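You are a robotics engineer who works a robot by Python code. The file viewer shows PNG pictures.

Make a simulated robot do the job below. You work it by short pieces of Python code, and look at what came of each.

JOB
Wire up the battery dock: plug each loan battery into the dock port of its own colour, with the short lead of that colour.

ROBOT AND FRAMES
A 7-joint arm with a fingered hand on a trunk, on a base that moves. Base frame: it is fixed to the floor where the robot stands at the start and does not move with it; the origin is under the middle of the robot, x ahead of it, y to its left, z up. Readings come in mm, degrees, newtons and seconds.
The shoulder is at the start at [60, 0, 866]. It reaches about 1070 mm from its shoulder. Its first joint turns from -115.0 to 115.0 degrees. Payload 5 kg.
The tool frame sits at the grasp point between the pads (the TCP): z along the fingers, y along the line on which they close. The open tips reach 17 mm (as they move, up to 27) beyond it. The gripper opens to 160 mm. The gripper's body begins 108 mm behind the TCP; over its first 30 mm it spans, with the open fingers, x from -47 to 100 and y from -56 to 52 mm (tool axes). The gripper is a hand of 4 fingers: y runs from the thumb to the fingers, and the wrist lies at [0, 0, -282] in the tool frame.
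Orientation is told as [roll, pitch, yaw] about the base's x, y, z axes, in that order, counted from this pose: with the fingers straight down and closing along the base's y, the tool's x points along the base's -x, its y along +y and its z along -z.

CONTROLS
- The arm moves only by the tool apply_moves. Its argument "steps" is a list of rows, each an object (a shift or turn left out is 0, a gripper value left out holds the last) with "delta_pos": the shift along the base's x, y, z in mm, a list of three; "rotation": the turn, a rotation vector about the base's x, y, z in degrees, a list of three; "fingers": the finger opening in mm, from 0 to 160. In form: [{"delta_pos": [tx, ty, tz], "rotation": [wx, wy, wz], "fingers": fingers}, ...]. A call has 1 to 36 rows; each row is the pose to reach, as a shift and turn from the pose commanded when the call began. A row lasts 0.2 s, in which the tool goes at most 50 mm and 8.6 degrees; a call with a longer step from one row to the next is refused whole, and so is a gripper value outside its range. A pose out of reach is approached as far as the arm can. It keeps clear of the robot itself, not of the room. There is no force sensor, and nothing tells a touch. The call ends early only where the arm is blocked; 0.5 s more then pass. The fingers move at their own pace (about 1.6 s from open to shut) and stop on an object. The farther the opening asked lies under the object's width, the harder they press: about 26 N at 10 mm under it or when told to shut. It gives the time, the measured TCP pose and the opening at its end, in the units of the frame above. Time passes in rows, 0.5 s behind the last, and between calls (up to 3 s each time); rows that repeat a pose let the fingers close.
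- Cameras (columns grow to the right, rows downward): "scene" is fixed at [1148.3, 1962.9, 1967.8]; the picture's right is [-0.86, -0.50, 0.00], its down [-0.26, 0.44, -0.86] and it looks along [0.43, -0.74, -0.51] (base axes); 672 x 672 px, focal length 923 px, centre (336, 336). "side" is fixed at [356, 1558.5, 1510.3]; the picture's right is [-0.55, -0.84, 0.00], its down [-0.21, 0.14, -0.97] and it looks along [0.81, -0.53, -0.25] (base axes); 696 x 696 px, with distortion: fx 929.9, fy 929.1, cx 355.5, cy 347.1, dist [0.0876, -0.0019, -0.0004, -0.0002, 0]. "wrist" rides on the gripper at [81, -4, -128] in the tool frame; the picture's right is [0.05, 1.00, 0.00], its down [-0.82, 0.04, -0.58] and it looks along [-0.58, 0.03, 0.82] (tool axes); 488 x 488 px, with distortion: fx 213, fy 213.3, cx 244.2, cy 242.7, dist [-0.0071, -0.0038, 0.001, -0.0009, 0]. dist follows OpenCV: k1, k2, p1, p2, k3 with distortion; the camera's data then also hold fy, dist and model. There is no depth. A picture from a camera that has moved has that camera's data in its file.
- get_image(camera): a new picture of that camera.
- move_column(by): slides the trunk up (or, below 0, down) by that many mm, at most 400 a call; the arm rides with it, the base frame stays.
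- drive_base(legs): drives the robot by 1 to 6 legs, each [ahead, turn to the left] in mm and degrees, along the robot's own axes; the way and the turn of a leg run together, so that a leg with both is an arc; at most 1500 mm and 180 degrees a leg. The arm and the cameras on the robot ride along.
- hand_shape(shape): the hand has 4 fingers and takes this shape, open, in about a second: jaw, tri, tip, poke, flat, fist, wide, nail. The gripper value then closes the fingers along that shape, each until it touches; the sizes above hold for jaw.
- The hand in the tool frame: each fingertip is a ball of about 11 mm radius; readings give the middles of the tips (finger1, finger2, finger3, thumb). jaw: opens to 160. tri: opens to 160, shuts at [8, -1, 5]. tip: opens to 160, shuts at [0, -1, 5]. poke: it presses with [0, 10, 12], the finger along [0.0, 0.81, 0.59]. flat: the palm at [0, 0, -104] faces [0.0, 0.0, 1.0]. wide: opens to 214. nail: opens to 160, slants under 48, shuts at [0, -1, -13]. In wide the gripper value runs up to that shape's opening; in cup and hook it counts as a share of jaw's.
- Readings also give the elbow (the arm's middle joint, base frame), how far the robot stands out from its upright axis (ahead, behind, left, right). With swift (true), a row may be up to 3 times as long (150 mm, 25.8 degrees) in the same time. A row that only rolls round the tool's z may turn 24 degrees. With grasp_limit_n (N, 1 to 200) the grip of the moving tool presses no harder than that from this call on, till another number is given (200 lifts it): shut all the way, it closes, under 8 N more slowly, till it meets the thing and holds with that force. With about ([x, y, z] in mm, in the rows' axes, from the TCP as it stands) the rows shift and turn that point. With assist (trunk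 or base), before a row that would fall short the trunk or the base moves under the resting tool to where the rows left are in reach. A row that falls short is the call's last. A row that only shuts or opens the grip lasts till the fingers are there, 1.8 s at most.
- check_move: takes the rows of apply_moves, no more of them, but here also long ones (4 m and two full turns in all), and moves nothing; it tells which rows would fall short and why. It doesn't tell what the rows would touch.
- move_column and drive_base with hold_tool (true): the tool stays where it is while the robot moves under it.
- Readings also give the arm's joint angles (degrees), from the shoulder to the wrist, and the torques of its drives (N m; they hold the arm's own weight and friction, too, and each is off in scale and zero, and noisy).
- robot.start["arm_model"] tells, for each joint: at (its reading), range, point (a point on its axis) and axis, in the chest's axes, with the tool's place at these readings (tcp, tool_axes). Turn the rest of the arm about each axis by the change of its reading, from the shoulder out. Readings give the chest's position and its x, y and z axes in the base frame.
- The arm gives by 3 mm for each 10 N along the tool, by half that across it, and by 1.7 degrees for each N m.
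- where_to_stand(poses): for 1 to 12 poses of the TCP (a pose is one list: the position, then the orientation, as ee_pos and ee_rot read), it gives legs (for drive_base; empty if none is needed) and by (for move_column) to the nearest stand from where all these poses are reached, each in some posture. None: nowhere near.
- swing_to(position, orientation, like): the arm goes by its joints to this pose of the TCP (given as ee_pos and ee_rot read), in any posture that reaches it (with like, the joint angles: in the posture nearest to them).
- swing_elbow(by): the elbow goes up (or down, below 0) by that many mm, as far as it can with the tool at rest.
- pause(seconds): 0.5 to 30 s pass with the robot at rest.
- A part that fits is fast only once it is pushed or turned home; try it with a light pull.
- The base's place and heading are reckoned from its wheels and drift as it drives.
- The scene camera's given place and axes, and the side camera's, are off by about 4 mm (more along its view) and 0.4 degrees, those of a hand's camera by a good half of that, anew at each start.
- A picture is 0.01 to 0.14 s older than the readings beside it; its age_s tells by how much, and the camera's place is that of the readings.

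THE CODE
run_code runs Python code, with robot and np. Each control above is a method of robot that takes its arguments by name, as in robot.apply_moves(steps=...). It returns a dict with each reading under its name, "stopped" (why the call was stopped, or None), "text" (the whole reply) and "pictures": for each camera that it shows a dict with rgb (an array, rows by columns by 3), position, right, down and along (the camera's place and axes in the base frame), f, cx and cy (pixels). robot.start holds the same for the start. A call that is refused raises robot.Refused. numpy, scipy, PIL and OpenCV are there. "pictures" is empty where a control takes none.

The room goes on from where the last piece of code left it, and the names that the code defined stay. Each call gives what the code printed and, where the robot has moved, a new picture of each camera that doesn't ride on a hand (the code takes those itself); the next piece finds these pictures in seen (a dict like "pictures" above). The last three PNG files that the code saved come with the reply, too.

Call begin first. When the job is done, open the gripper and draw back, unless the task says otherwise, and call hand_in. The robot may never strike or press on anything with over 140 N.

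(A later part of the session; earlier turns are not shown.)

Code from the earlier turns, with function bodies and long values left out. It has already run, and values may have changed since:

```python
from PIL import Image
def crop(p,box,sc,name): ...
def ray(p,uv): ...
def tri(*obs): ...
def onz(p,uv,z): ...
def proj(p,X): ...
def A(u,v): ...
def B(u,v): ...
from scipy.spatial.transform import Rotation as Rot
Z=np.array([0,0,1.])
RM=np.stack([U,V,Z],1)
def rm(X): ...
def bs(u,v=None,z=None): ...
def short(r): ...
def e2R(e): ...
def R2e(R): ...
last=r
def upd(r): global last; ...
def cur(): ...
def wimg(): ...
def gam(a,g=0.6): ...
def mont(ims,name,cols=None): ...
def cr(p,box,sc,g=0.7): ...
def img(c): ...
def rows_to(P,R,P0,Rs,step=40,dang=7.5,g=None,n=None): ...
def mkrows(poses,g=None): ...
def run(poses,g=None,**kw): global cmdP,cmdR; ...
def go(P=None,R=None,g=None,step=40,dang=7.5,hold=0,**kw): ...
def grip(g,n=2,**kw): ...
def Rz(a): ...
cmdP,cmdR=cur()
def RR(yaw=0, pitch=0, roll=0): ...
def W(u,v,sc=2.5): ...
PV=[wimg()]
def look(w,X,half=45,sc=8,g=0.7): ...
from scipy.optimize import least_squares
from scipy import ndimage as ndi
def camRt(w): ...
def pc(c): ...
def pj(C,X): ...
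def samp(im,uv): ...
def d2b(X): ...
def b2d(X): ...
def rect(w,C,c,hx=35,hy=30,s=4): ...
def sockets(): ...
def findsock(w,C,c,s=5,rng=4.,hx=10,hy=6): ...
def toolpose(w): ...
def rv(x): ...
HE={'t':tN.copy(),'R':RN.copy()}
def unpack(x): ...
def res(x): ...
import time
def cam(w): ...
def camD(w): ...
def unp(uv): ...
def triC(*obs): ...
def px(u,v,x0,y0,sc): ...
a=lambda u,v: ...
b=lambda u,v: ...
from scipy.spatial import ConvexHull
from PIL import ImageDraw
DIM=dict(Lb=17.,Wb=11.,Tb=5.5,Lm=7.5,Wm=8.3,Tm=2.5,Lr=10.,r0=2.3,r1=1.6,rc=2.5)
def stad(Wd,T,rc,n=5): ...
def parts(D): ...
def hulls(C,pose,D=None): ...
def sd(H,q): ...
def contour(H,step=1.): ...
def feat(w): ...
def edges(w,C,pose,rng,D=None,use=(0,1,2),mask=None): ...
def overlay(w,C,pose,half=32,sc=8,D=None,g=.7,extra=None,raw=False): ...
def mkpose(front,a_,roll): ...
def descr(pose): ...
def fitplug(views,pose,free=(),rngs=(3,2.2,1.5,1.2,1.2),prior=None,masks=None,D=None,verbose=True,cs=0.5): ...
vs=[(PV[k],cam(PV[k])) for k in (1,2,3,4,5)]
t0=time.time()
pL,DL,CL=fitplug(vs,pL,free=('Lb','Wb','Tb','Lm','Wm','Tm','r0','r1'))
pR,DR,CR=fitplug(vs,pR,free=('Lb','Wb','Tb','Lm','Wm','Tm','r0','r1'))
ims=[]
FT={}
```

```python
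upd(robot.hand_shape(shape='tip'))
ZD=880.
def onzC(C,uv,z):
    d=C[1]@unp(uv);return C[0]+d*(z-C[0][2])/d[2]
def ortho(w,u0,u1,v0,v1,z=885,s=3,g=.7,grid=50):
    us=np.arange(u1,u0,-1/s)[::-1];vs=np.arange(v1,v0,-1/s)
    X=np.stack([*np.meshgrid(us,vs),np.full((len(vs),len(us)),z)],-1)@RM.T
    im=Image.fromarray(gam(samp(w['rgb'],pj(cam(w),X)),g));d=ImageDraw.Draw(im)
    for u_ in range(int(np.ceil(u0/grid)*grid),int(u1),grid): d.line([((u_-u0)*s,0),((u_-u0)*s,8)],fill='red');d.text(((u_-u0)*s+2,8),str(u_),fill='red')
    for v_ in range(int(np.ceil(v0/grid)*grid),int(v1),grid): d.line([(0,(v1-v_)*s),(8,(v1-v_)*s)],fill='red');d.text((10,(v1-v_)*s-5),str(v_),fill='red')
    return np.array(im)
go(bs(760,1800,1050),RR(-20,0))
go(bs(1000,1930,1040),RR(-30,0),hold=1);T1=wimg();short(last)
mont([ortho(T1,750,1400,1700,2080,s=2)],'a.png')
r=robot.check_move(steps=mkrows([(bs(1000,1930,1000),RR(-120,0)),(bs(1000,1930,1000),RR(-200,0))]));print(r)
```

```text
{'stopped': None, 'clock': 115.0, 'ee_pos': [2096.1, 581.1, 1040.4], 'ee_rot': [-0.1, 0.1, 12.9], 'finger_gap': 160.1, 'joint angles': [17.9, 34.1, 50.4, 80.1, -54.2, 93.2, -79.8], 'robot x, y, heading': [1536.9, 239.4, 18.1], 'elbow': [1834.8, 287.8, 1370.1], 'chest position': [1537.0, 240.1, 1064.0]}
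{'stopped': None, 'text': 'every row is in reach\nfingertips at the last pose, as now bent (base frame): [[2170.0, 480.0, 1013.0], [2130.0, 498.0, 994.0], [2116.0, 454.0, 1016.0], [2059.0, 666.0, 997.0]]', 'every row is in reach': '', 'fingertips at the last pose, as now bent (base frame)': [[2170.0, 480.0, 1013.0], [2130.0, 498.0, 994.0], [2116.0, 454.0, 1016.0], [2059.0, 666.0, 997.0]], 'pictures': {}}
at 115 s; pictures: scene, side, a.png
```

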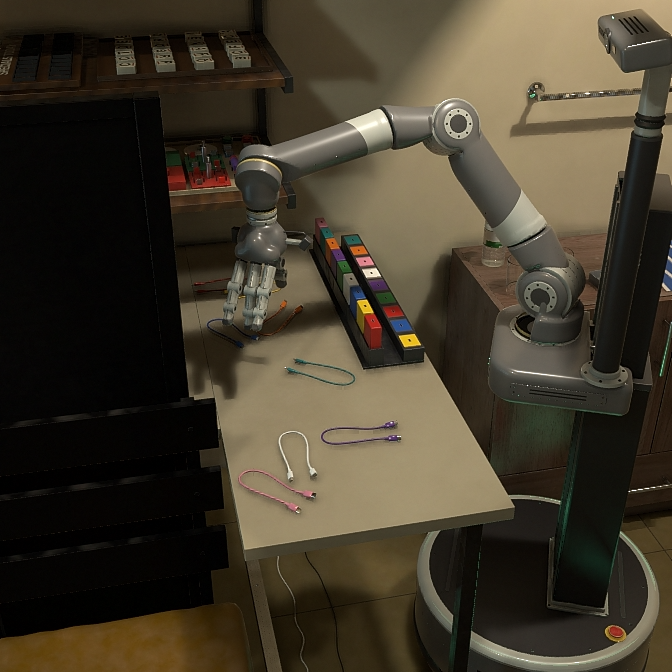

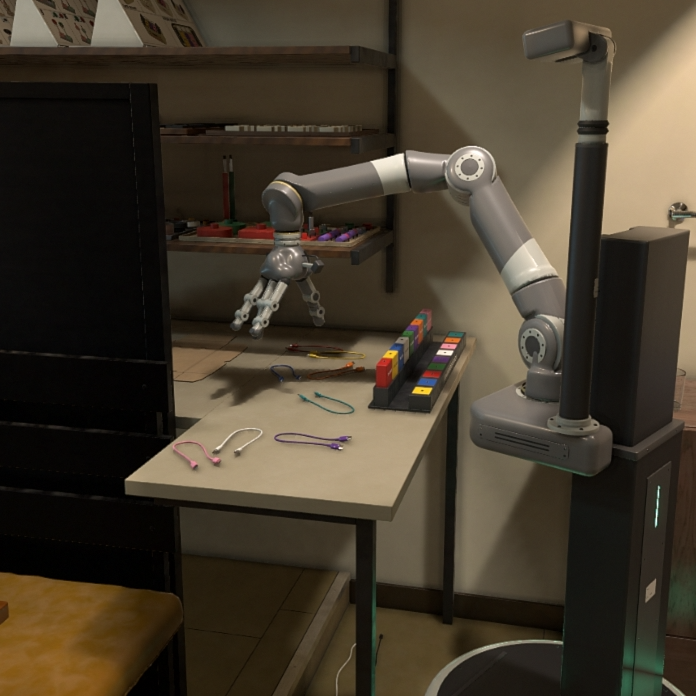

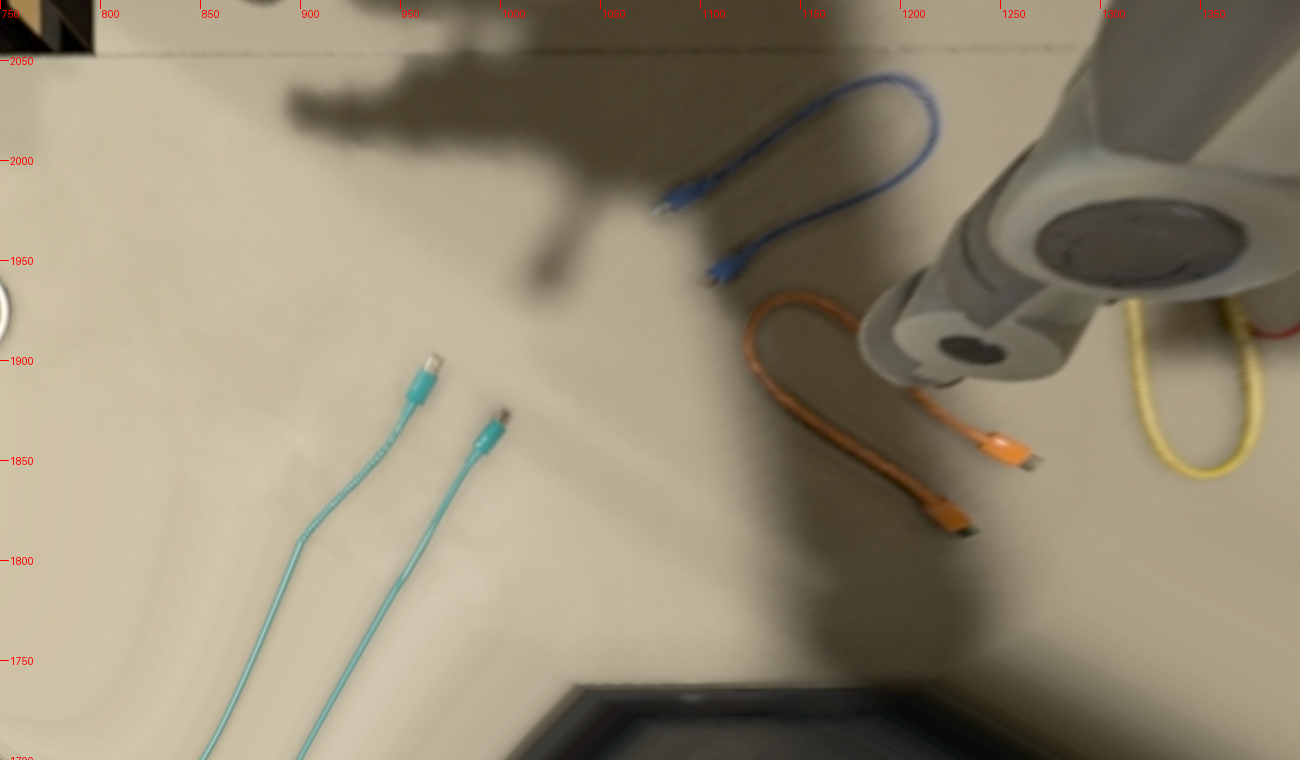

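```python
def tcp_for_cam(cpos,R): return np.array(cpos)-R@HE['t']
def hd(a): return bs(np.cos(np.radians(a)),np.sin(np.radians(a)),0)
def survey(X,head,zt=930,lst=((10,-25,45),(10,-25,-45),(28,-85,0))):
    ws=[]
    for pi,fw,lat in lst:
        R=RR(head-90,pi);P=tcp_for_cam(X+hd(head)*fw+hd(head+90)*lat,R);P[2]=zt
        go(P,R,hold=1);ws.append(wimg())
    return ws
def multifit(ws,mid,head,rolls=(-50,0,50),elev=5):
    best=None;a_=hd(head)*np.cos(np.radians(elev))+Z*np.sin(np.radians(elev))
    vs=[(w,cam(w)) for w in ws]
    for ro in rolls:
        p,_,Cs=fitplug(vs,mkpose(mid+a_*7.9,a_,ro),rngs=(4,3,2,1.4),verbose=False)
        sc=0
        for w,C in zip(ws,Cs):
            e=edges(w,C,p,1.2);Hs=hulls(C,p);n=sum(len(contour(H)[0]) for H in Hs)
            sc+=sum((e[e[:,0]==k,3]*np.exp(-(sd(Hs[k],e[e[:,0]==k,1:3])/.5)**2)).sum() for k in range(3) if (e[:,0]==k).any())/n
        print('  ',ro,descr(p),'score %.3f'%sc)
        if best is None or sc>best[0]:best=(sc,p,Cs)
    return best[1],best[2]
ws=survey(bs(978,1875,885),56)
pT1,C1=multifit(ws,bs(961,1887,885),60);pT2,C2=multifit(ws,bs(995,1862,885),52)
mont([overlay(w,C,pT1,sc=6) for w,C in zip(ws,C1)]+[overlay(w,C,pT2,sc=6) for w,C in zip(ws,C2)],'a.png',3)
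```

```text
-50 mid [ 960.51 1886.97  884.81] head(room) 60.2 elev 11.2 roll -43.7 score 1.113
   0 mid [ 960.75 1886.39  886.79] head(room) 58.7 elev 5.3 roll 35.7 score 1.190
   50 mid [ 960.73 1885.97  888.08] head(room) 58.6 elev 7.5 roll 37.9 score 1.265
   -50 mid [ 994.71 1862.92  883.91] head(room) 51.8 elev 0.7 roll -20.6 score 1.179
   0 mid [ 994.82 1863.24  882.91] head(room) 51.6 elev -0.3 roll -3.4 score 1.110
   50 mid [ 993.82 1861.61  886.71] head(room) 51.9 elev -0.1 roll 44.3 score 1.519
at 118 s; pictures: scene, side, a.png
```

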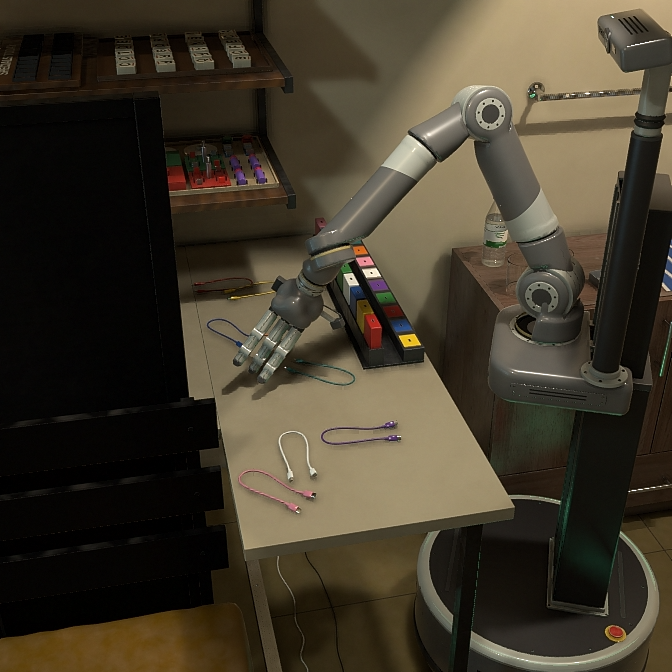

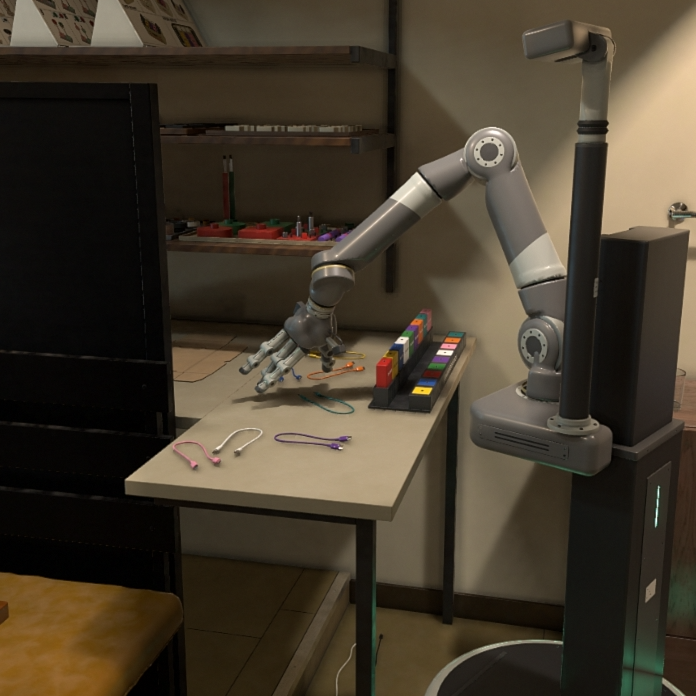

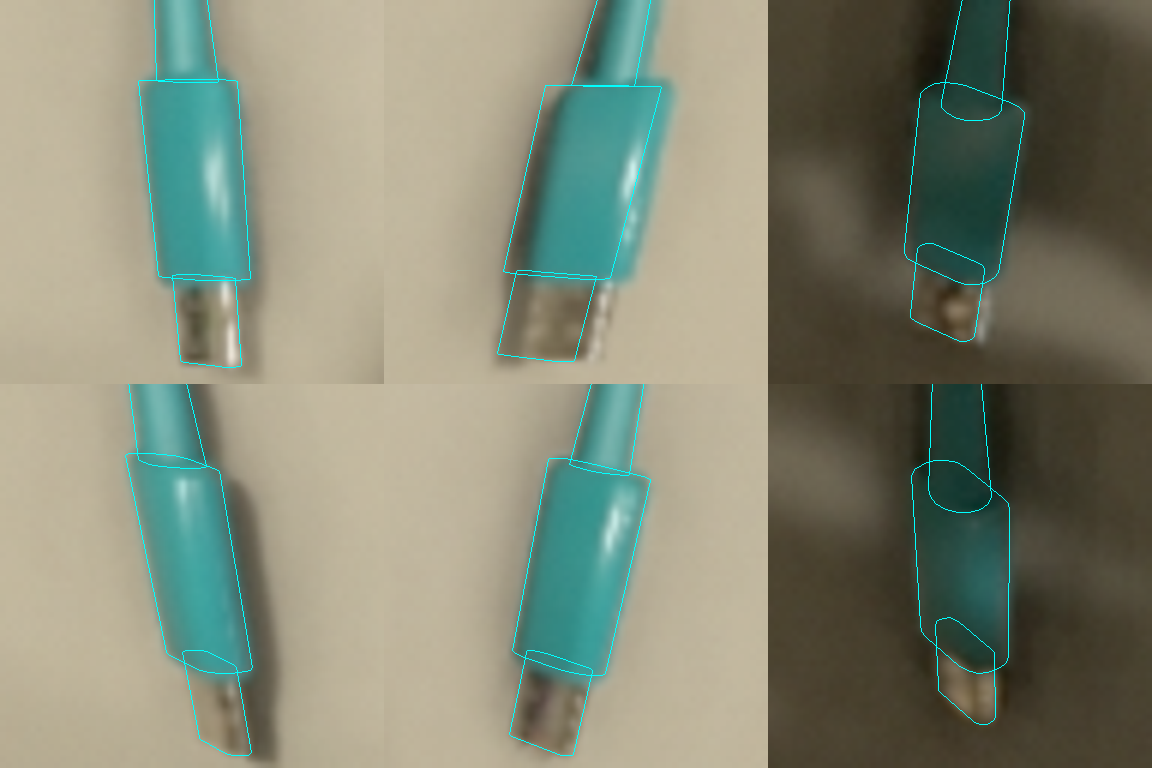

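```python
CHROMA=True
def featc(w):
    if 'Fc' not in w:
        a=w['rgb'].astype(float);s_=a.sum(-1,keepdims=True)+25
        w['Fc']=(a-a.mean(-1,keepdims=True))/s_*500
    return w['Fc']
def edges(w,C,pose,rng,D=None,use=(0,1,2),mask=None):
    Hs=hulls(C,pose,D);out=[]
    coarse=CHROMA and rng>1.6
    for k in use:
        if coarse and k==1: continue
        F=featc(w) if coarse else feat(w)
        q,n=contour(Hs[k]);ok=np.ones(len(q),bool)
        for j in range(3):
            if j!=k and not(coarse and j==1 and (C[0]-pose[0])@pose[1][:,0]<0): ok&=sd(Hs[j],q)>0.8
        if k==2:
            e=pj(C,pose[0]+pose[1]@np.array([-(D or DIM)['Lb']-(D or DIM)['Lr'],0,0]));ok&=np.linalg.norm(q-e,axis=1)>5
        ok&=(q>3).all(1)&(q<484).all(1)
        if mask is not None: ok&=~mask(q)
        q,n=q[ok],n[ok]
        if len(q)==0: continue
        s=np.arange(-rng-.6,rng+.61,.2);tt=np.c_[-n[:,1],n[:,0]]
        pr=sum(samp(F,q[:,None]+n[:,None]*s[None,:,None]+tt[:,None]*d) for d in (-.7,0,.7))/3
        g=np.linalg.norm(pr[:,6:]-pr[:,:-6],axis=-1);s=s[3:-3]
        gw=g*np.exp(-.5*(s/(rng*.9))**2);i=gw.argmax(1)
        for m in range(len(q)):
            if g[m,i[m]]<7 or i[m] in(0,len(s)-1):continue
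            lo,hi=max(0,i[m]-4),i[m]+5;ww=np.clip(g[m,lo:hi]-.6*g[m,i[m]],0,None);ss=(ww*s[lo:hi]).sum()/ww.sum()
            out.append((k,*(q[m]+n[m]*ss),min(1,g[m,i[m]]/25)))
    return np.array(out).reshape(-1,4)
def multifit(ws,mid,head,rolls=(-45,45),elev=5):
    best=None;a_=hd(head)*np.cos(np.radians(elev))+Z*np.sin(np.radians(elev))
    vs=[(w,cam(w)) for w in ws]
    for ro in rolls:
        p,_,Cs=fitplug(vs,mkpose(mid+a_*7.9,a_,ro),rngs=(6,4,3,2,1.5,1.3),verbose=False)
        sc=0
        for w,C in zip(ws,Cs):
            e=edges(w,C,p,1.2);Hs=hulls(C,p);n=sum(len(contour(H)[0]) for H in Hs)
            sc+=sum((e[e[:,0]==k,3]*np.exp(-(sd(Hs[k],e[e[:,0]==k,1:3])/.5)**2)).sum() for k in range(3) if (e[:,0]==k).any())/n
        print('  ',ro,descr(p),'score %.3f'%sc)
        if best is None or sc>best[0]:best=(sc,p,Cs)
    return best[1],best[2]
pT1,C1=multifit(ws,bs(961,1887,885),60);pT2,C2=multifit(ws,bs(995,1862,885),52)
mont([overlay(w,C,pT1,sc=5) for w,C in zip(ws,C1)]+[overlay(w,C,pT2,sc=5) for w,C in zip(ws,C2)],'a.png',3)
```

```text
-45 mid [ 959.9  1886.55  886.93] head(room) 61.0 elev 6.3 roll -25.1 score 1.101
   45 mid [ 960.14 1886.7   887.37] head(room) 59.6 elev 13.7 roll 37.4 score 1.310
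   -45 mid [ 994.57 1861.6   885.76] head(room) 51.3 elev 5.9 roll -27.7 score 1.055
   45 mid [ 993.91 1861.64  886.67] head(room) 51.9 elev -0.1 roll 44.4 score 1.517
at 118 s; pictures: a.png
```

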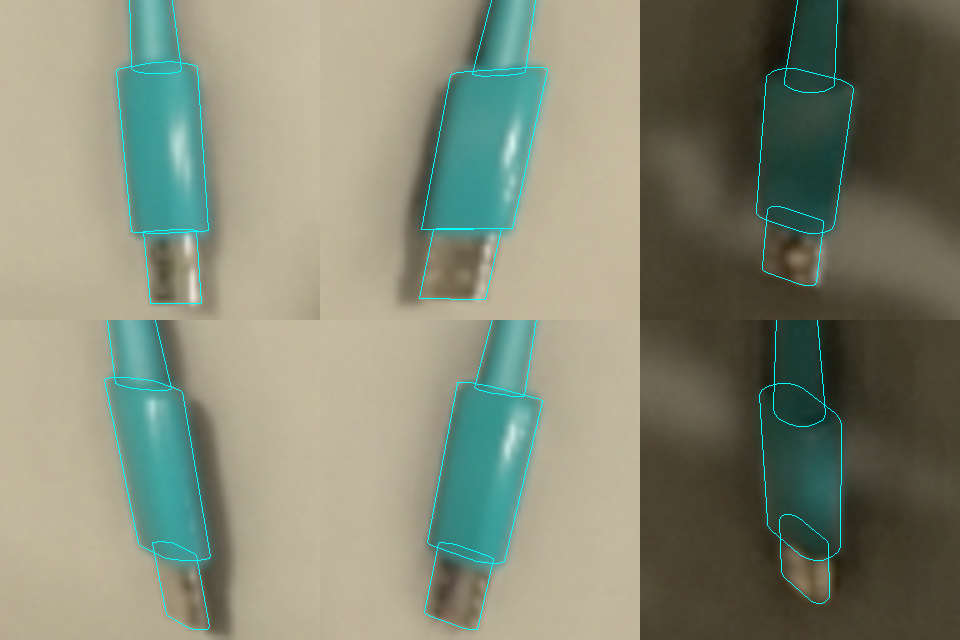

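```python
PIN=np.array([0,0,5.])
def grasp_pose(pose,theta,zball,back=12.,roll=0,side=0.):
    a_=pose[1][:,0];ar=rm(a_);head=np.degrees(np.arctan2(ar[1],ar[0]))
    R=RR(head-90,theta,roll) if theta>=0 else RR(head+90,theta,roll)
    h=hd(head);q=pose[0]-back*a_;c=q+Z*(zball-q[2]);c=c-h*((c-q)@a_)/(h@a_)+hd(head+90)*side
    return c-R@PIN,R
def st(tag=''):
    P,R=cur();print(tag,'err',(P-cmdP)@RM,'rot',Rot.from_matrix(R@cmdR.T).as_rotvec(degrees=True)@cmdR,'gap',last['finger_gap'],'tips',[last['fingertips'][i] for i in (1,3)],'idle',last['fingertips'][0][2],last['fingertips'][2][2],'tq',last['joint torques'])
Pg,Rg=grasp_pose(pT1,32,893.)
print(rm(Pg))
go(Pg+Z*30,Rg,g=22,hold=6);st();short(last)
w0=wimg()
for dz in [8,4,2,0,-1]:
    go(Pg+Z*dz,step=8,hold=1);st(dz)
w1=wimg()
mont([overlay(w0,cam(w0),pT1,half=60,sc=5),overlay(w1,cam(w1),pT1,half=60,sc=5)],'a.png')
```

```text
[ 955.97 1879.6   897.24]
 err [-0.45 -0.03  0.36] rot [0.16 0.1  0.1 ] gap 48.0 tips [[0.0, 26.0, 6.3], [-0.2, -46.3, 5.2]] idle -10.8 -15.2 tq [0.57, -15.79, 2.81, -6.72, -0.97, -0.19, 0.19]
{'stopped': None, 'clock': 120.5, 'ee_pos': [2027.3, 579.5, 927.6], 'ee_rot': [-0.1, -31.9, 12.4], 'finger_gap': 48.0, 'joint angles': [12.0, 15.8, 43.4, 126.7, -75.9, 35.3, -9.2], 'robot x, y, heading': [1536.9, 239.5, 18.1], 'elbow': [1723.1, 297.8, 1429.9], 'chest position': [1536.8, 240.0, 1064.1]}
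8 err [ 1.08  0.59 -0.74] rot [0.16 0.1  0.1 ] gap 22.7 tips [[0.0, 20.8, 7.0], [0.1, -24.5, 4.2]] idle -15.4 -13.2 tq [1.09, -16.97, 3.05, -6.51, -0.85, -0.08, 0.16]
4 err [1.1  0.02 0.46] rot [0.22 0.1  0.18] gap 22.7 tips [[0.1, 22.4, 6.2], [0.1, -24.5, 4.2]] idle -15.4 -14.8 tq [0.33, -17.17, 3.02, -6.31, -0.99, -0.1, 0.2]
2 err [-0.75  0.24  1.26] rot [0.26 0.1  0.1 ] gap 22.7 tips [[0.1, 22.4, 6.2], [0.1, -24.5, 4.2]] idle -15.4 -14.8 tq [0.48, -17.06, 3.11, -6.0, -0.97, -0.02, 0.23]
0 err [ 0.07 -0.65  3.76] rot [0.41 0.   0.02] gap 22.7 tips [[0.1, 22.4, 6.2], [0.1, -24.5, 4.2]] idle -15.4 -14.8 tq [0.39, -15.64, 2.78, -5.07, -0.49, -0.03, 0.2]
-1 err [ 0.07 -0.65  4.66] rot [ 0.51 -0.1   0.02] gap 22.7 tips [[0.1, 22.4, 6.2], [0.1, -24.5, 4.2]] idle -15.4 -14.8 tq [0.13, -14.84, 3.15, -4.94, -0.25, -0.1, 0.23]
at 124 s; pictures: scene, side, a.png
```

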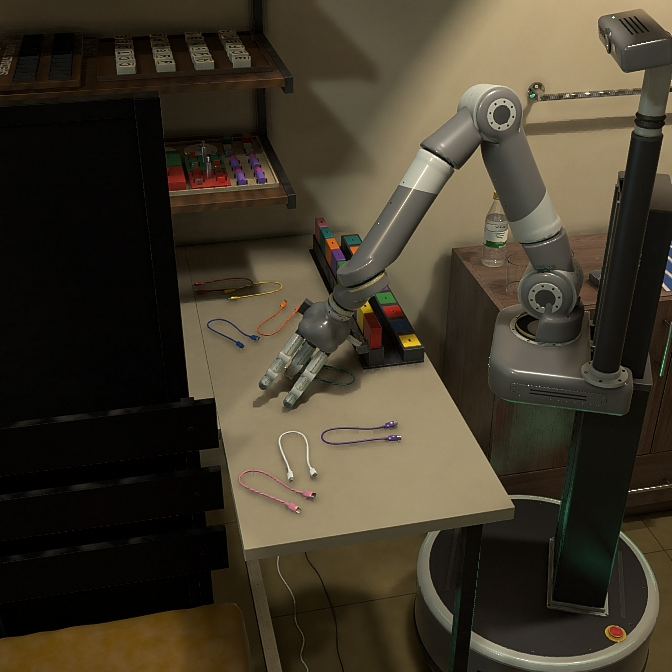

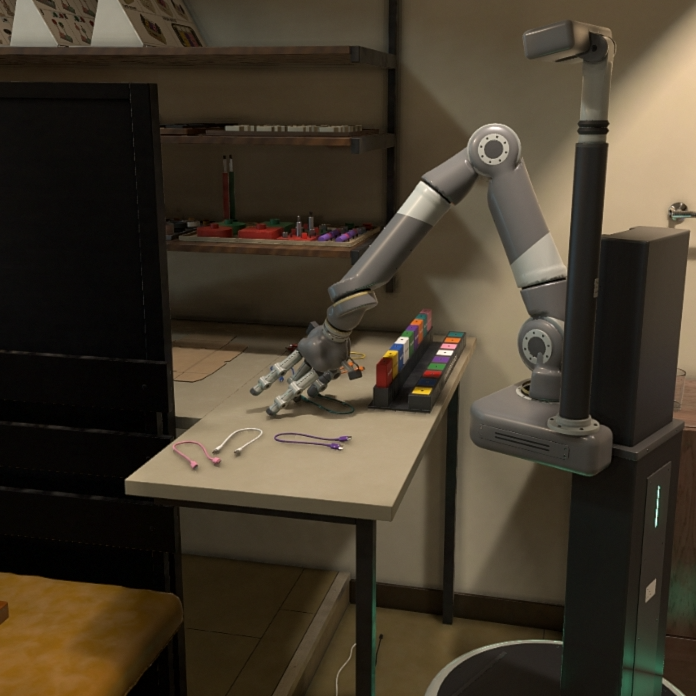

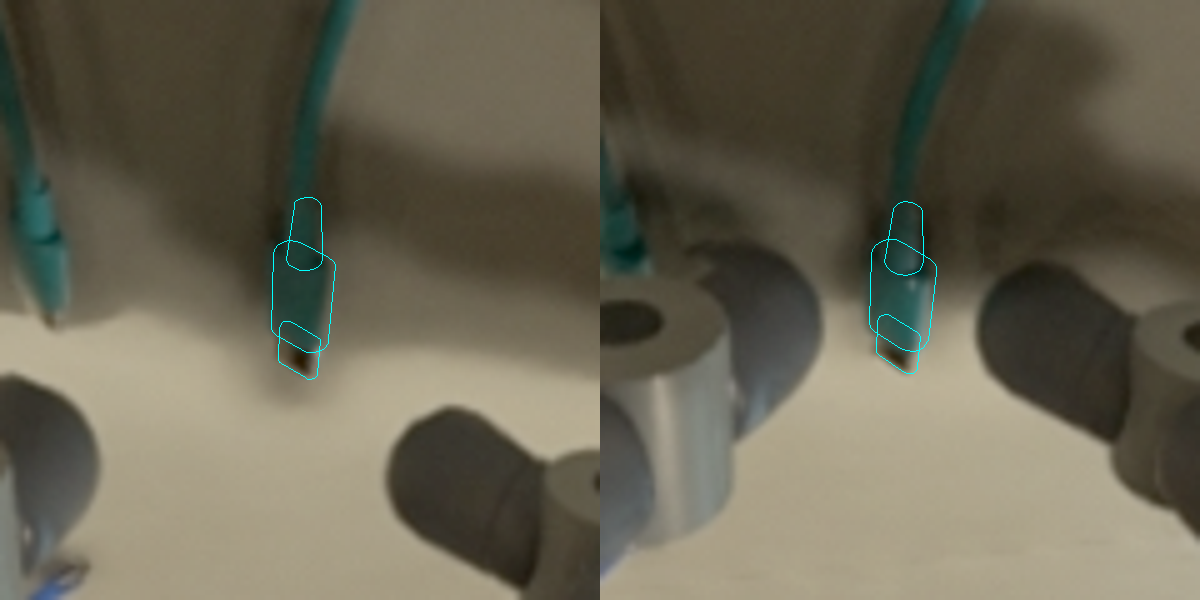

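```python
go(Pg+Z*2.5,step=8,hold=1)
ims=[]
grip(0,4,grasp_limit_n=8);st('shut');w=wimg();ims.append(overlay(w,cam(w),pT1,half=50,sc=5,raw=True))
go(Pg+Z*12,step=4,hold=1);st('up');w=wimg();ims.append(cr(w,(194,180,294,280),5))
mont(ims,'a.png')
```

```text
shut err [ 0.43 -0.85  1.26] rot [0.22 0.1  0.18] gap 0.0 tips [[0.4, 7.7, 6.0], [0.4, -9.1, 3.8]] idle -4.3 -4.1 tq [1.31, -16.0, 2.96, -5.18, -0.62, 0.16, 0.15]
up err [-0.38  0.04  0.16] rot [ 0.06 -0.    0.1 ] gap 0.0 tips [[-0.3, 7.1, 6.2], [0.3, -7.4, 3.1]] idle 4.4 3.7 tq [0.81, -16.51, 2.83, -6.52, -0.81, -0.04, 0.13]
at 128 s; pictures: scene, side, a.png
```

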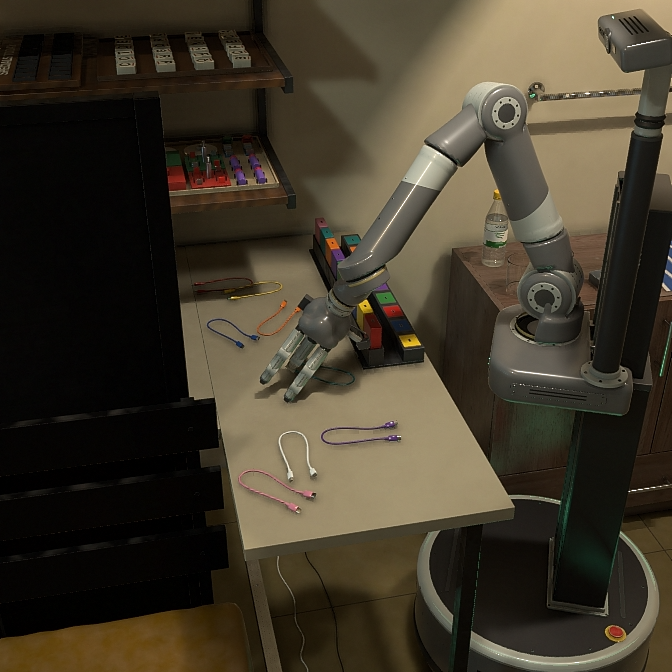

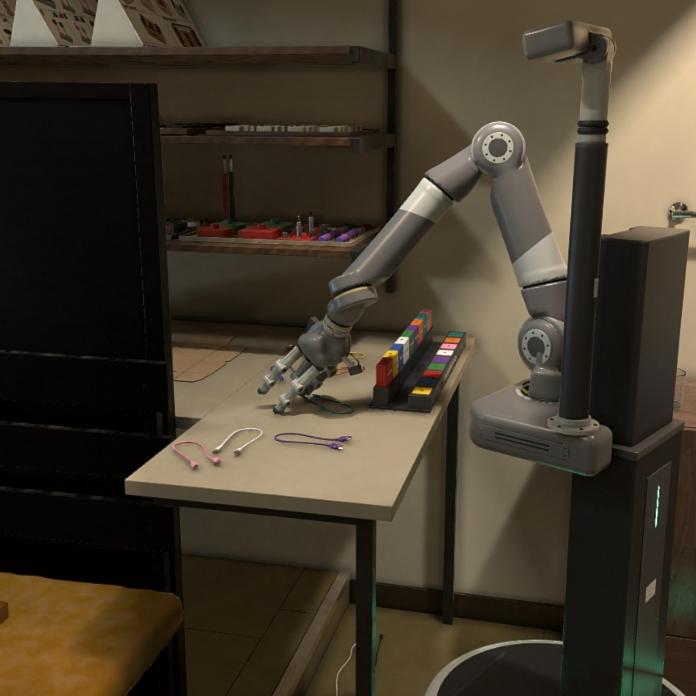

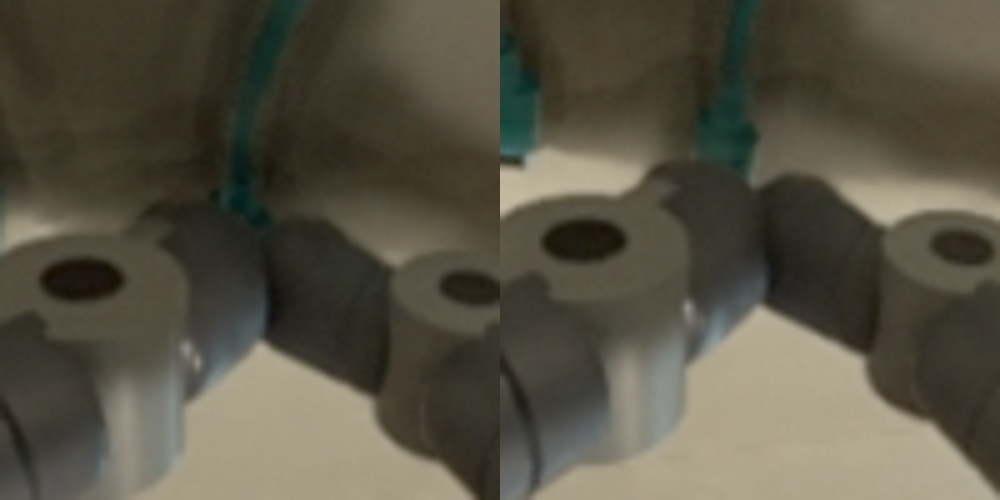

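```python
grip(30,3,grasp_limit_n=200)
go(cmdP+Z*45)
upd(robot.hand_shape(shape='nail'))
ws=survey(bs(962,1885,885),60,zt=935)
pT1,C1=multifit(ws,bs(960,1887,887),60,rolls=(40,))
mont([overlay(w,C,pT1,sc=5) for w,C in zip(ws,C1)],'a.png',3)
Pg,Rg=grasp_pose(pT1,0,893.,back=10);Pg[2]=0
go(Pg+Z*915,Rg,g=20);grip(20,4);st()
for z_ in [895,890,888,886,885,884,883]:
    go(Pg+Z*z_,step=8,hold=1);st(z_)
w1=wimg()
mont([overlay(w1,cam(w1),pT1,half=50,sc=7)],'b.png')
```

```text
40 mid [ 956.9  1884.93  892.72] head(room) 59.0 elev 33.6 roll 50.2 score 0.433
 err [-1.02 -0.04  0.3 ] rot [-0.2  -0.    0.19] gap 24.4 tips [[-0.3, 20.8, -12.1], [0.6, -27.3, -14.0]] idle -15.2 -15.0 tq [0.72, -21.16, 5.84, -6.8, -0.1, 0.01, 0.12]
895 err [0.09 0.57 0.  ] rot [-0.2  -0.    0.19] gap 20.3 tips [[-0.5, 20.0, -11.9], [-0.5, -22.7, -14.4]] idle -6.9 -15.0 tq [1.07, -21.9, 6.36, -6.12, 0.0, -0.1, 0.14]
890 err [ 0.34 -0.34  0.4 ] rot [-0.2  -0.    0.19] gap 21.2 tips [[-0.5, 20.0, -11.9], [-0.5, -22.7, -14.4]] idle -14.2 -15.0 tq [0.97, -21.99, 6.14, -6.14, -0.05, -0.1, 0.15]
888 err [ 1.22 -1.16  0.1 ] rot [-0.2  -0.    0.19] gap 21.2 tips [[-0.5, 20.0, -11.9], [-0.5, -22.7, -14.4]] idle -14.7 -15.0 tq [1.05, -21.37, 6.14, -6.21, -0.06, -0.09, 0.03]
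886 err [-0.73 -0.31  0.3 ] rot [-0.2  -0.    0.19] gap 21.2 tips [[-0.5, 20.0, -11.9], [-0.5, -22.7, -14.4]] idle -14.7 -15.0 tq [0.43, -21.85, 6.0, -6.37, -0.19, -0.06, 0.15]
885 err [ 0.57 -0.97 -0.2 ] rot [-0.2  -0.    0.19] gap 21.2 tips [[-0.5, 20.0, -11.9], [-0.5, -22.7, -14.4]] idle -14.7 -15.0 tq [0.9, -21.65, 6.15, -6.38, -0.09, -0.02, 0.11]
884 err [ 0.17 -1.55  0.3 ] rot [-0.2  -0.    0.19] gap 21.2 tips [[-0.5, 20.0, -11.9], [-0.5, -22.7, -14.4]] idle -14.7 -15.0 tq [0.31, -21.74, 5.89, -6.28, -0.2, -0.07, 0.17]
883 err [ 0.1  -1.63  1.3 ] rot [-0.2  -0.    0.19] gap 21.2 tips [[-0.5, 20.0, -11.9], [-0.5, -22.7, -14.4]] idle -14.7 -15.0 tq [0.72, -21.97, 6.23, -6.32, -0.16, -0.01, 0.09]
at 143 s; pictures: scene, side, a.png, b.png
```

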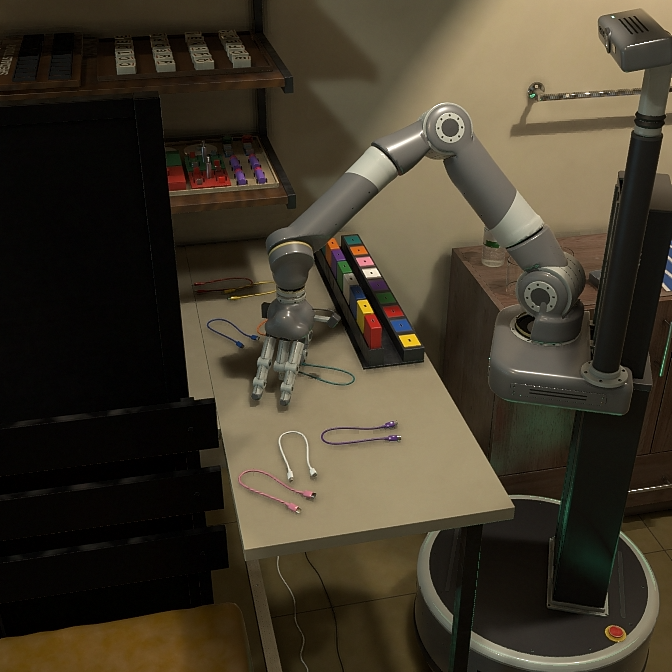

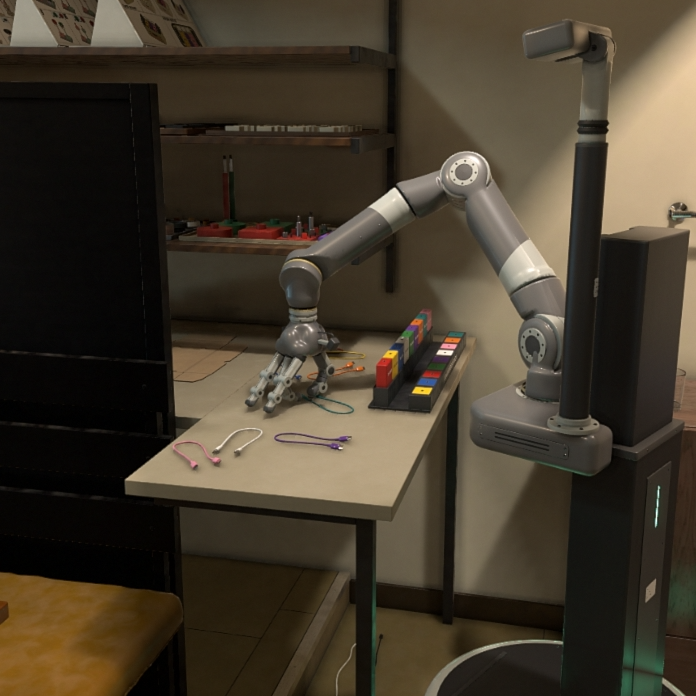

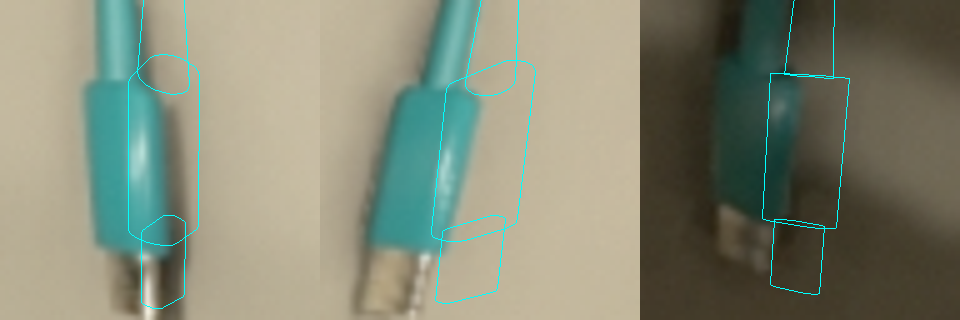

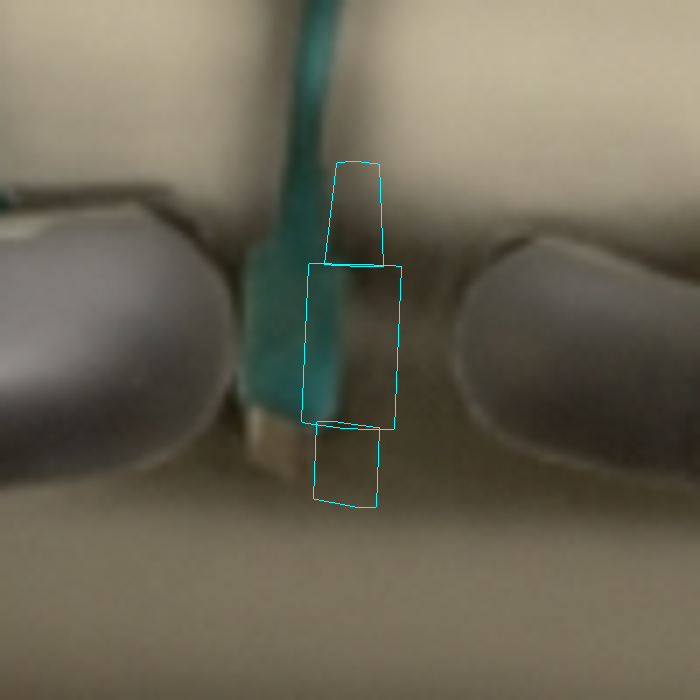

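```python
HUE={}
def chroma_dir(rgb):
    a=np.array(rgb,float);c=a-a.mean(-1,keepdims=True);return c/(np.linalg.norm(c,axis=-1,keepdims=True)+1e-6)
def like(w,col):
    key='L'+col
    if key not in w:
        a=ndi.gaussian_filter(w['rgb'].astype(float),(.6,.6,0))
        if col=='white':
            L=a.mean(-1);w[key]=np.clip((L/(ndi.median_filter(L,41)+5)-1.05)/.2,0,1)
        else:
            c=a-a.mean(-1,keepdims=True);n=np.linalg.norm(c,axis=-1);cs=(c@HUE[col][0])/(n+1e-6);sat=n/(a.sum(-1)+20)
            w[key]=np.clip((cs-HUE[col][2])/(1-HUE[col][2])*2,0,1)*np.clip((sat-HUE[col][1])/.03,0,1)
    return w[key]
HUE['teal']=(chroma_dir([60,160,150]),.03,.6)
BIN=np.array([[x,y,z] for x in np.linspace(-14.8,-1,7) for y,z in [(-2,0),(2,0),(0,0),(0,2),(0,-2)]]+[[x,0,0] for x in (-18,-21,-24,-27,-30)])
BOUT=np.array([[x,y,0] for x in np.linspace(-24,4,9) for y in (-8,8)]+[[x,y,0] for x in (-20,-23) for y in (-5,5)]+[[x,y,0] for x in (3,6) for y in (-2,0,2)])
def coarse(ws,col,mid,head,rng=12,hr=20,zs=(0,)):
    best=(-9,)
    g=np.arange(-rng,rng+.1,1.);O=np.stack(np.meshgrid(g,g,zs),-1).reshape(-1,3)
    for h in np.arange(head-hr,head+hr+.1,5):
        p=mkpose(mid+hd(h)*7.9,hd(h),0);sc=0
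        for w in ws:
            L=like(w,col);C=cam(w)
            for B_,sg in ((BIN,1),(BOUT,-1)):
                uv=pj(C,p[0]+(B_@p[1].T)[None]+O[:,None]);sc=sc+sg*ndi.map_coordinates(L,[uv[...,1],uv[...,0]],order=1).mean(1)
        i=sc.argmax()
        if sc[i]>best[0]:best=(sc[i],mid+O[i],h)
    print('coarse',round(best[0]/len(ws),2),rm(best[1]),best[2]);return best[1],best[2]
m,h=coarse(ws,'teal',bs(960,1887,886.5),60)
pT1,C1=multifit(ws,m,h,rolls=(-40,40))
mont([overlay(w,C,pT1,sc=5) for w,C in zip(ws,C1)]+[overlay(w1,cam(w1),pT1,sc=5)],'a.png')
```

```text
coarse 0.99 [ 965.02 1885.06  886.5 ] 55.0
   -40 mid [ 963.21 1884.38  887.8 ] head(room) 56.5 elev 13.4 roll 37.5 score 1.363
   40 mid [ 963.3  1884.43  887.68] head(room) 56.5 elev 12.4 roll 38.2 score 1.368
at 143 s; pictures: a.png
```

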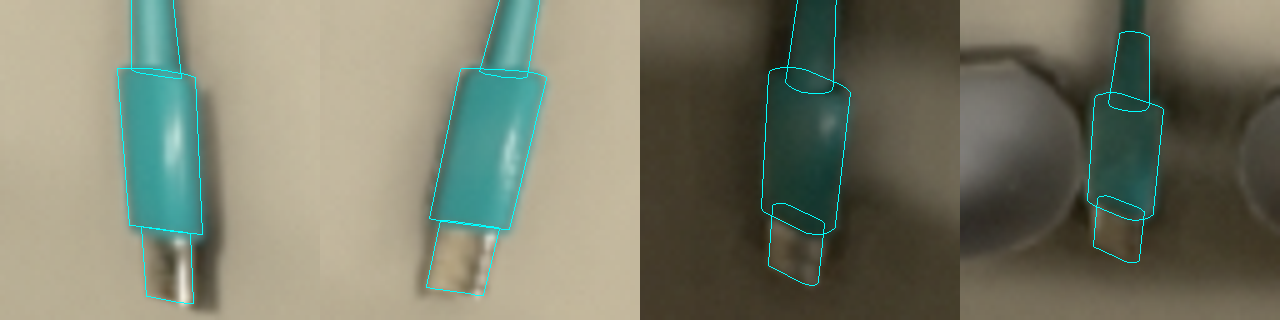

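```python
Pg,Rg=grasp_pose(pT1,0,893.,back=10);Pg[2]=0
go(Pg+Z*887,Rg,step=4,hold=1)
for z_ in [883,882,881]:
    go(Pg+Z*z_,step=8,hold=1);st(z_)
ims=[]
def hv(w,sc=5): return cr(w,(194,185,294,285),sc)
ims.append(hv(wimg()))
grip(0,4,grasp_limit_n=5);st('shut');ims.append(hv(wimg()))
go(Pg+Z*900,step=6,hold=1);st('up');ims.append(hv(wimg()))
mont(ims,'a.png')
```

```text
883 err [-0.98  1.33  1.3 ] rot [-0.    0.1   0.08] gap 21.2 tips [[-0.5, 20.0, -11.9], [-0.5, -22.7, -14.4]] idle -14.7 -15.0 tq [0.52, -21.21, 5.99, -6.33, -0.13, -0.11, 0.18]
882 err [0.27 0.17 0.9 ] rot [-0.    0.1   0.08] gap 21.1 tips [[-0.5, 20.0, -11.9], [-0.5, -22.7, -14.4]] idle -14.7 -15.0 tq [0.03, -21.98, 5.75, -6.3, -0.24, 0.07, 0.08]
881 err [0.11 0.45 1.6 ] rot [0.1  0.1  0.08] gap 20.6 tips [[-0.5, 20.0, -11.9], [0.1, -22.0, -14.1]] idle -14.7 -15.0 tq [0.47, -20.15, 5.25, -5.83, -0.2, 0.04, 0.18]
shut err [-2.74  1.2   2.2 ] rot [-0.9  -0.3  -0.02] gap 3.8 tips [[1.0, 10.3, -12.5], [0.2, -15.2, -13.0]] idle -3.3 -3.0 tq [2.93, -20.15, 3.84, -4.32, -1.23, 0.78, 0.07]
up err [ 0.28  1.8  -0.4 ] rot [ 0.1  -0.1   0.18] gap 3.8 tips [[1.0, 10.3, -12.5], [0.2, -15.2, -13.0]] idle 1.6 2.8 tq [1.4, -21.83, 6.34, -6.35, -0.02, 0.11, 0.05]
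at 149 s; pictures: scene, side, a.png
```

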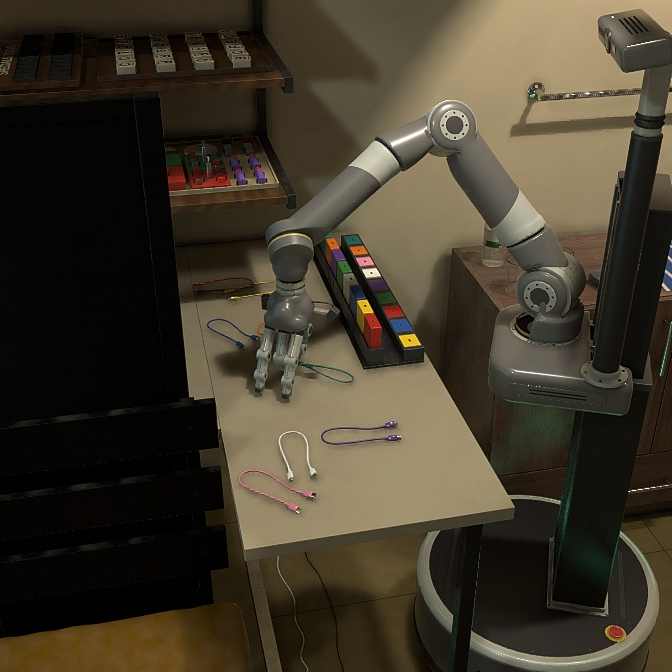

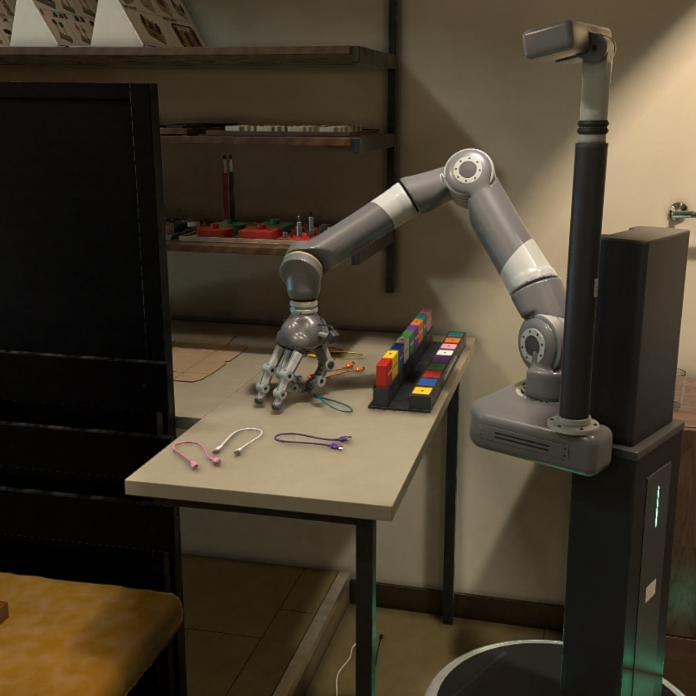

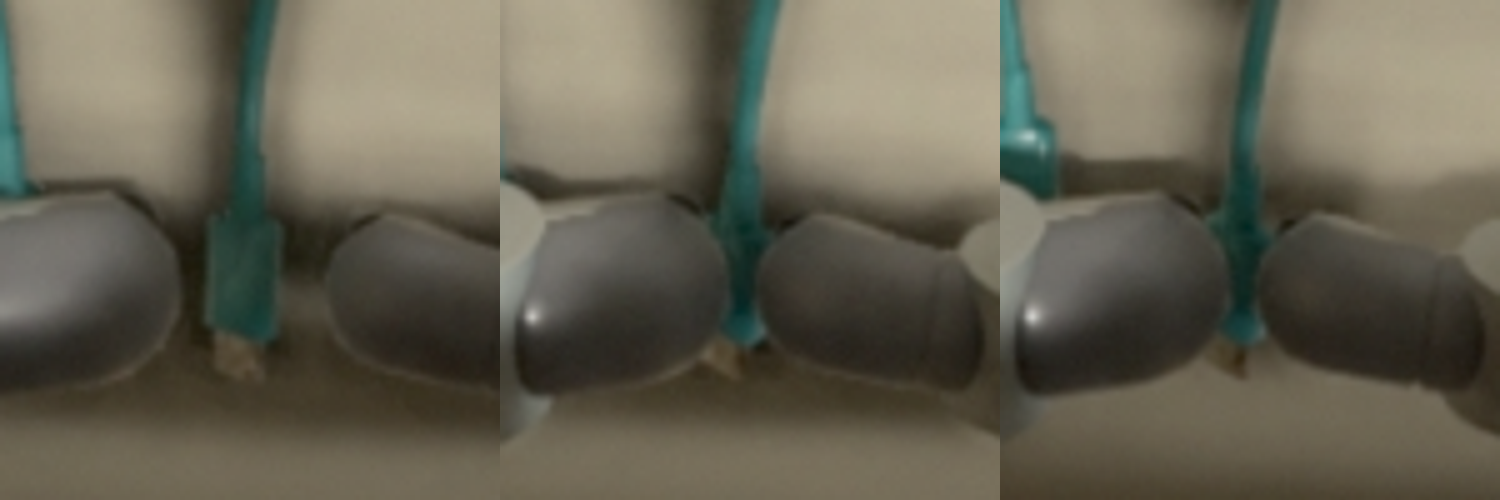

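```python
print(last['fingertips'])
OFFS=bs(31,20,1.3)  # wrist frame -> fixed camera frame (approx)
def fx(X,half=90,sc=3.5,g=.7):
    out=[]
    for c in ('scene','side'):
        p=img(c);q=np.round(proj(p,X+OFFS)[0]).astype(int);out.append(cr(p,(q[0]-half,q[1]-half,q[0]+half,q[1]+half),sc,g))
    return out
ims=[]
go(cmdP+Z*80+bs(-60,-20,0),step=10,hold=2);st();ims+=fx(cmdP-Z*30,80,3)
go(cmdP+Z*100+bs(-60,-20,0),step=10,hold=2);st();ims+=fx(cmdP-Z*60,80,3)
w=wimg()
mont(ims,'a.png',4);mont([cr(w,(0,0,488,350),2)],'b.png')
```

```text
[[29.9, 100.1, 1.6], [1.0, 10.3, -12.5], [-30.3, 99.8, 2.8], [0.2, -15.2, -13.0]]
 err [ 0.46 -0.56  0.2 ] rot [ 0.1  -0.2   0.18] gap 3.2 tips [[0.1, 11.9, -12.3], [-0.1, -14.3, -14.1]] idle 1.6 2.8 tq [1.16, -18.73, 5.22, -7.41, -0.02, -0.06, 0.08]
 err [ 0.39 -0.1   1.7 ] rot [ 0.1  -0.2   0.18] gap 3.2 tips [[0.1, 11.9, -12.3], [-0.1, -14.3, -14.1]] idle 1.6 2.8 tq [0.1, -15.23, 4.03, -8.37, -0.26, 0.13, 0.08]
at 156 s; pictures: scene, side, a.png, b.png
```

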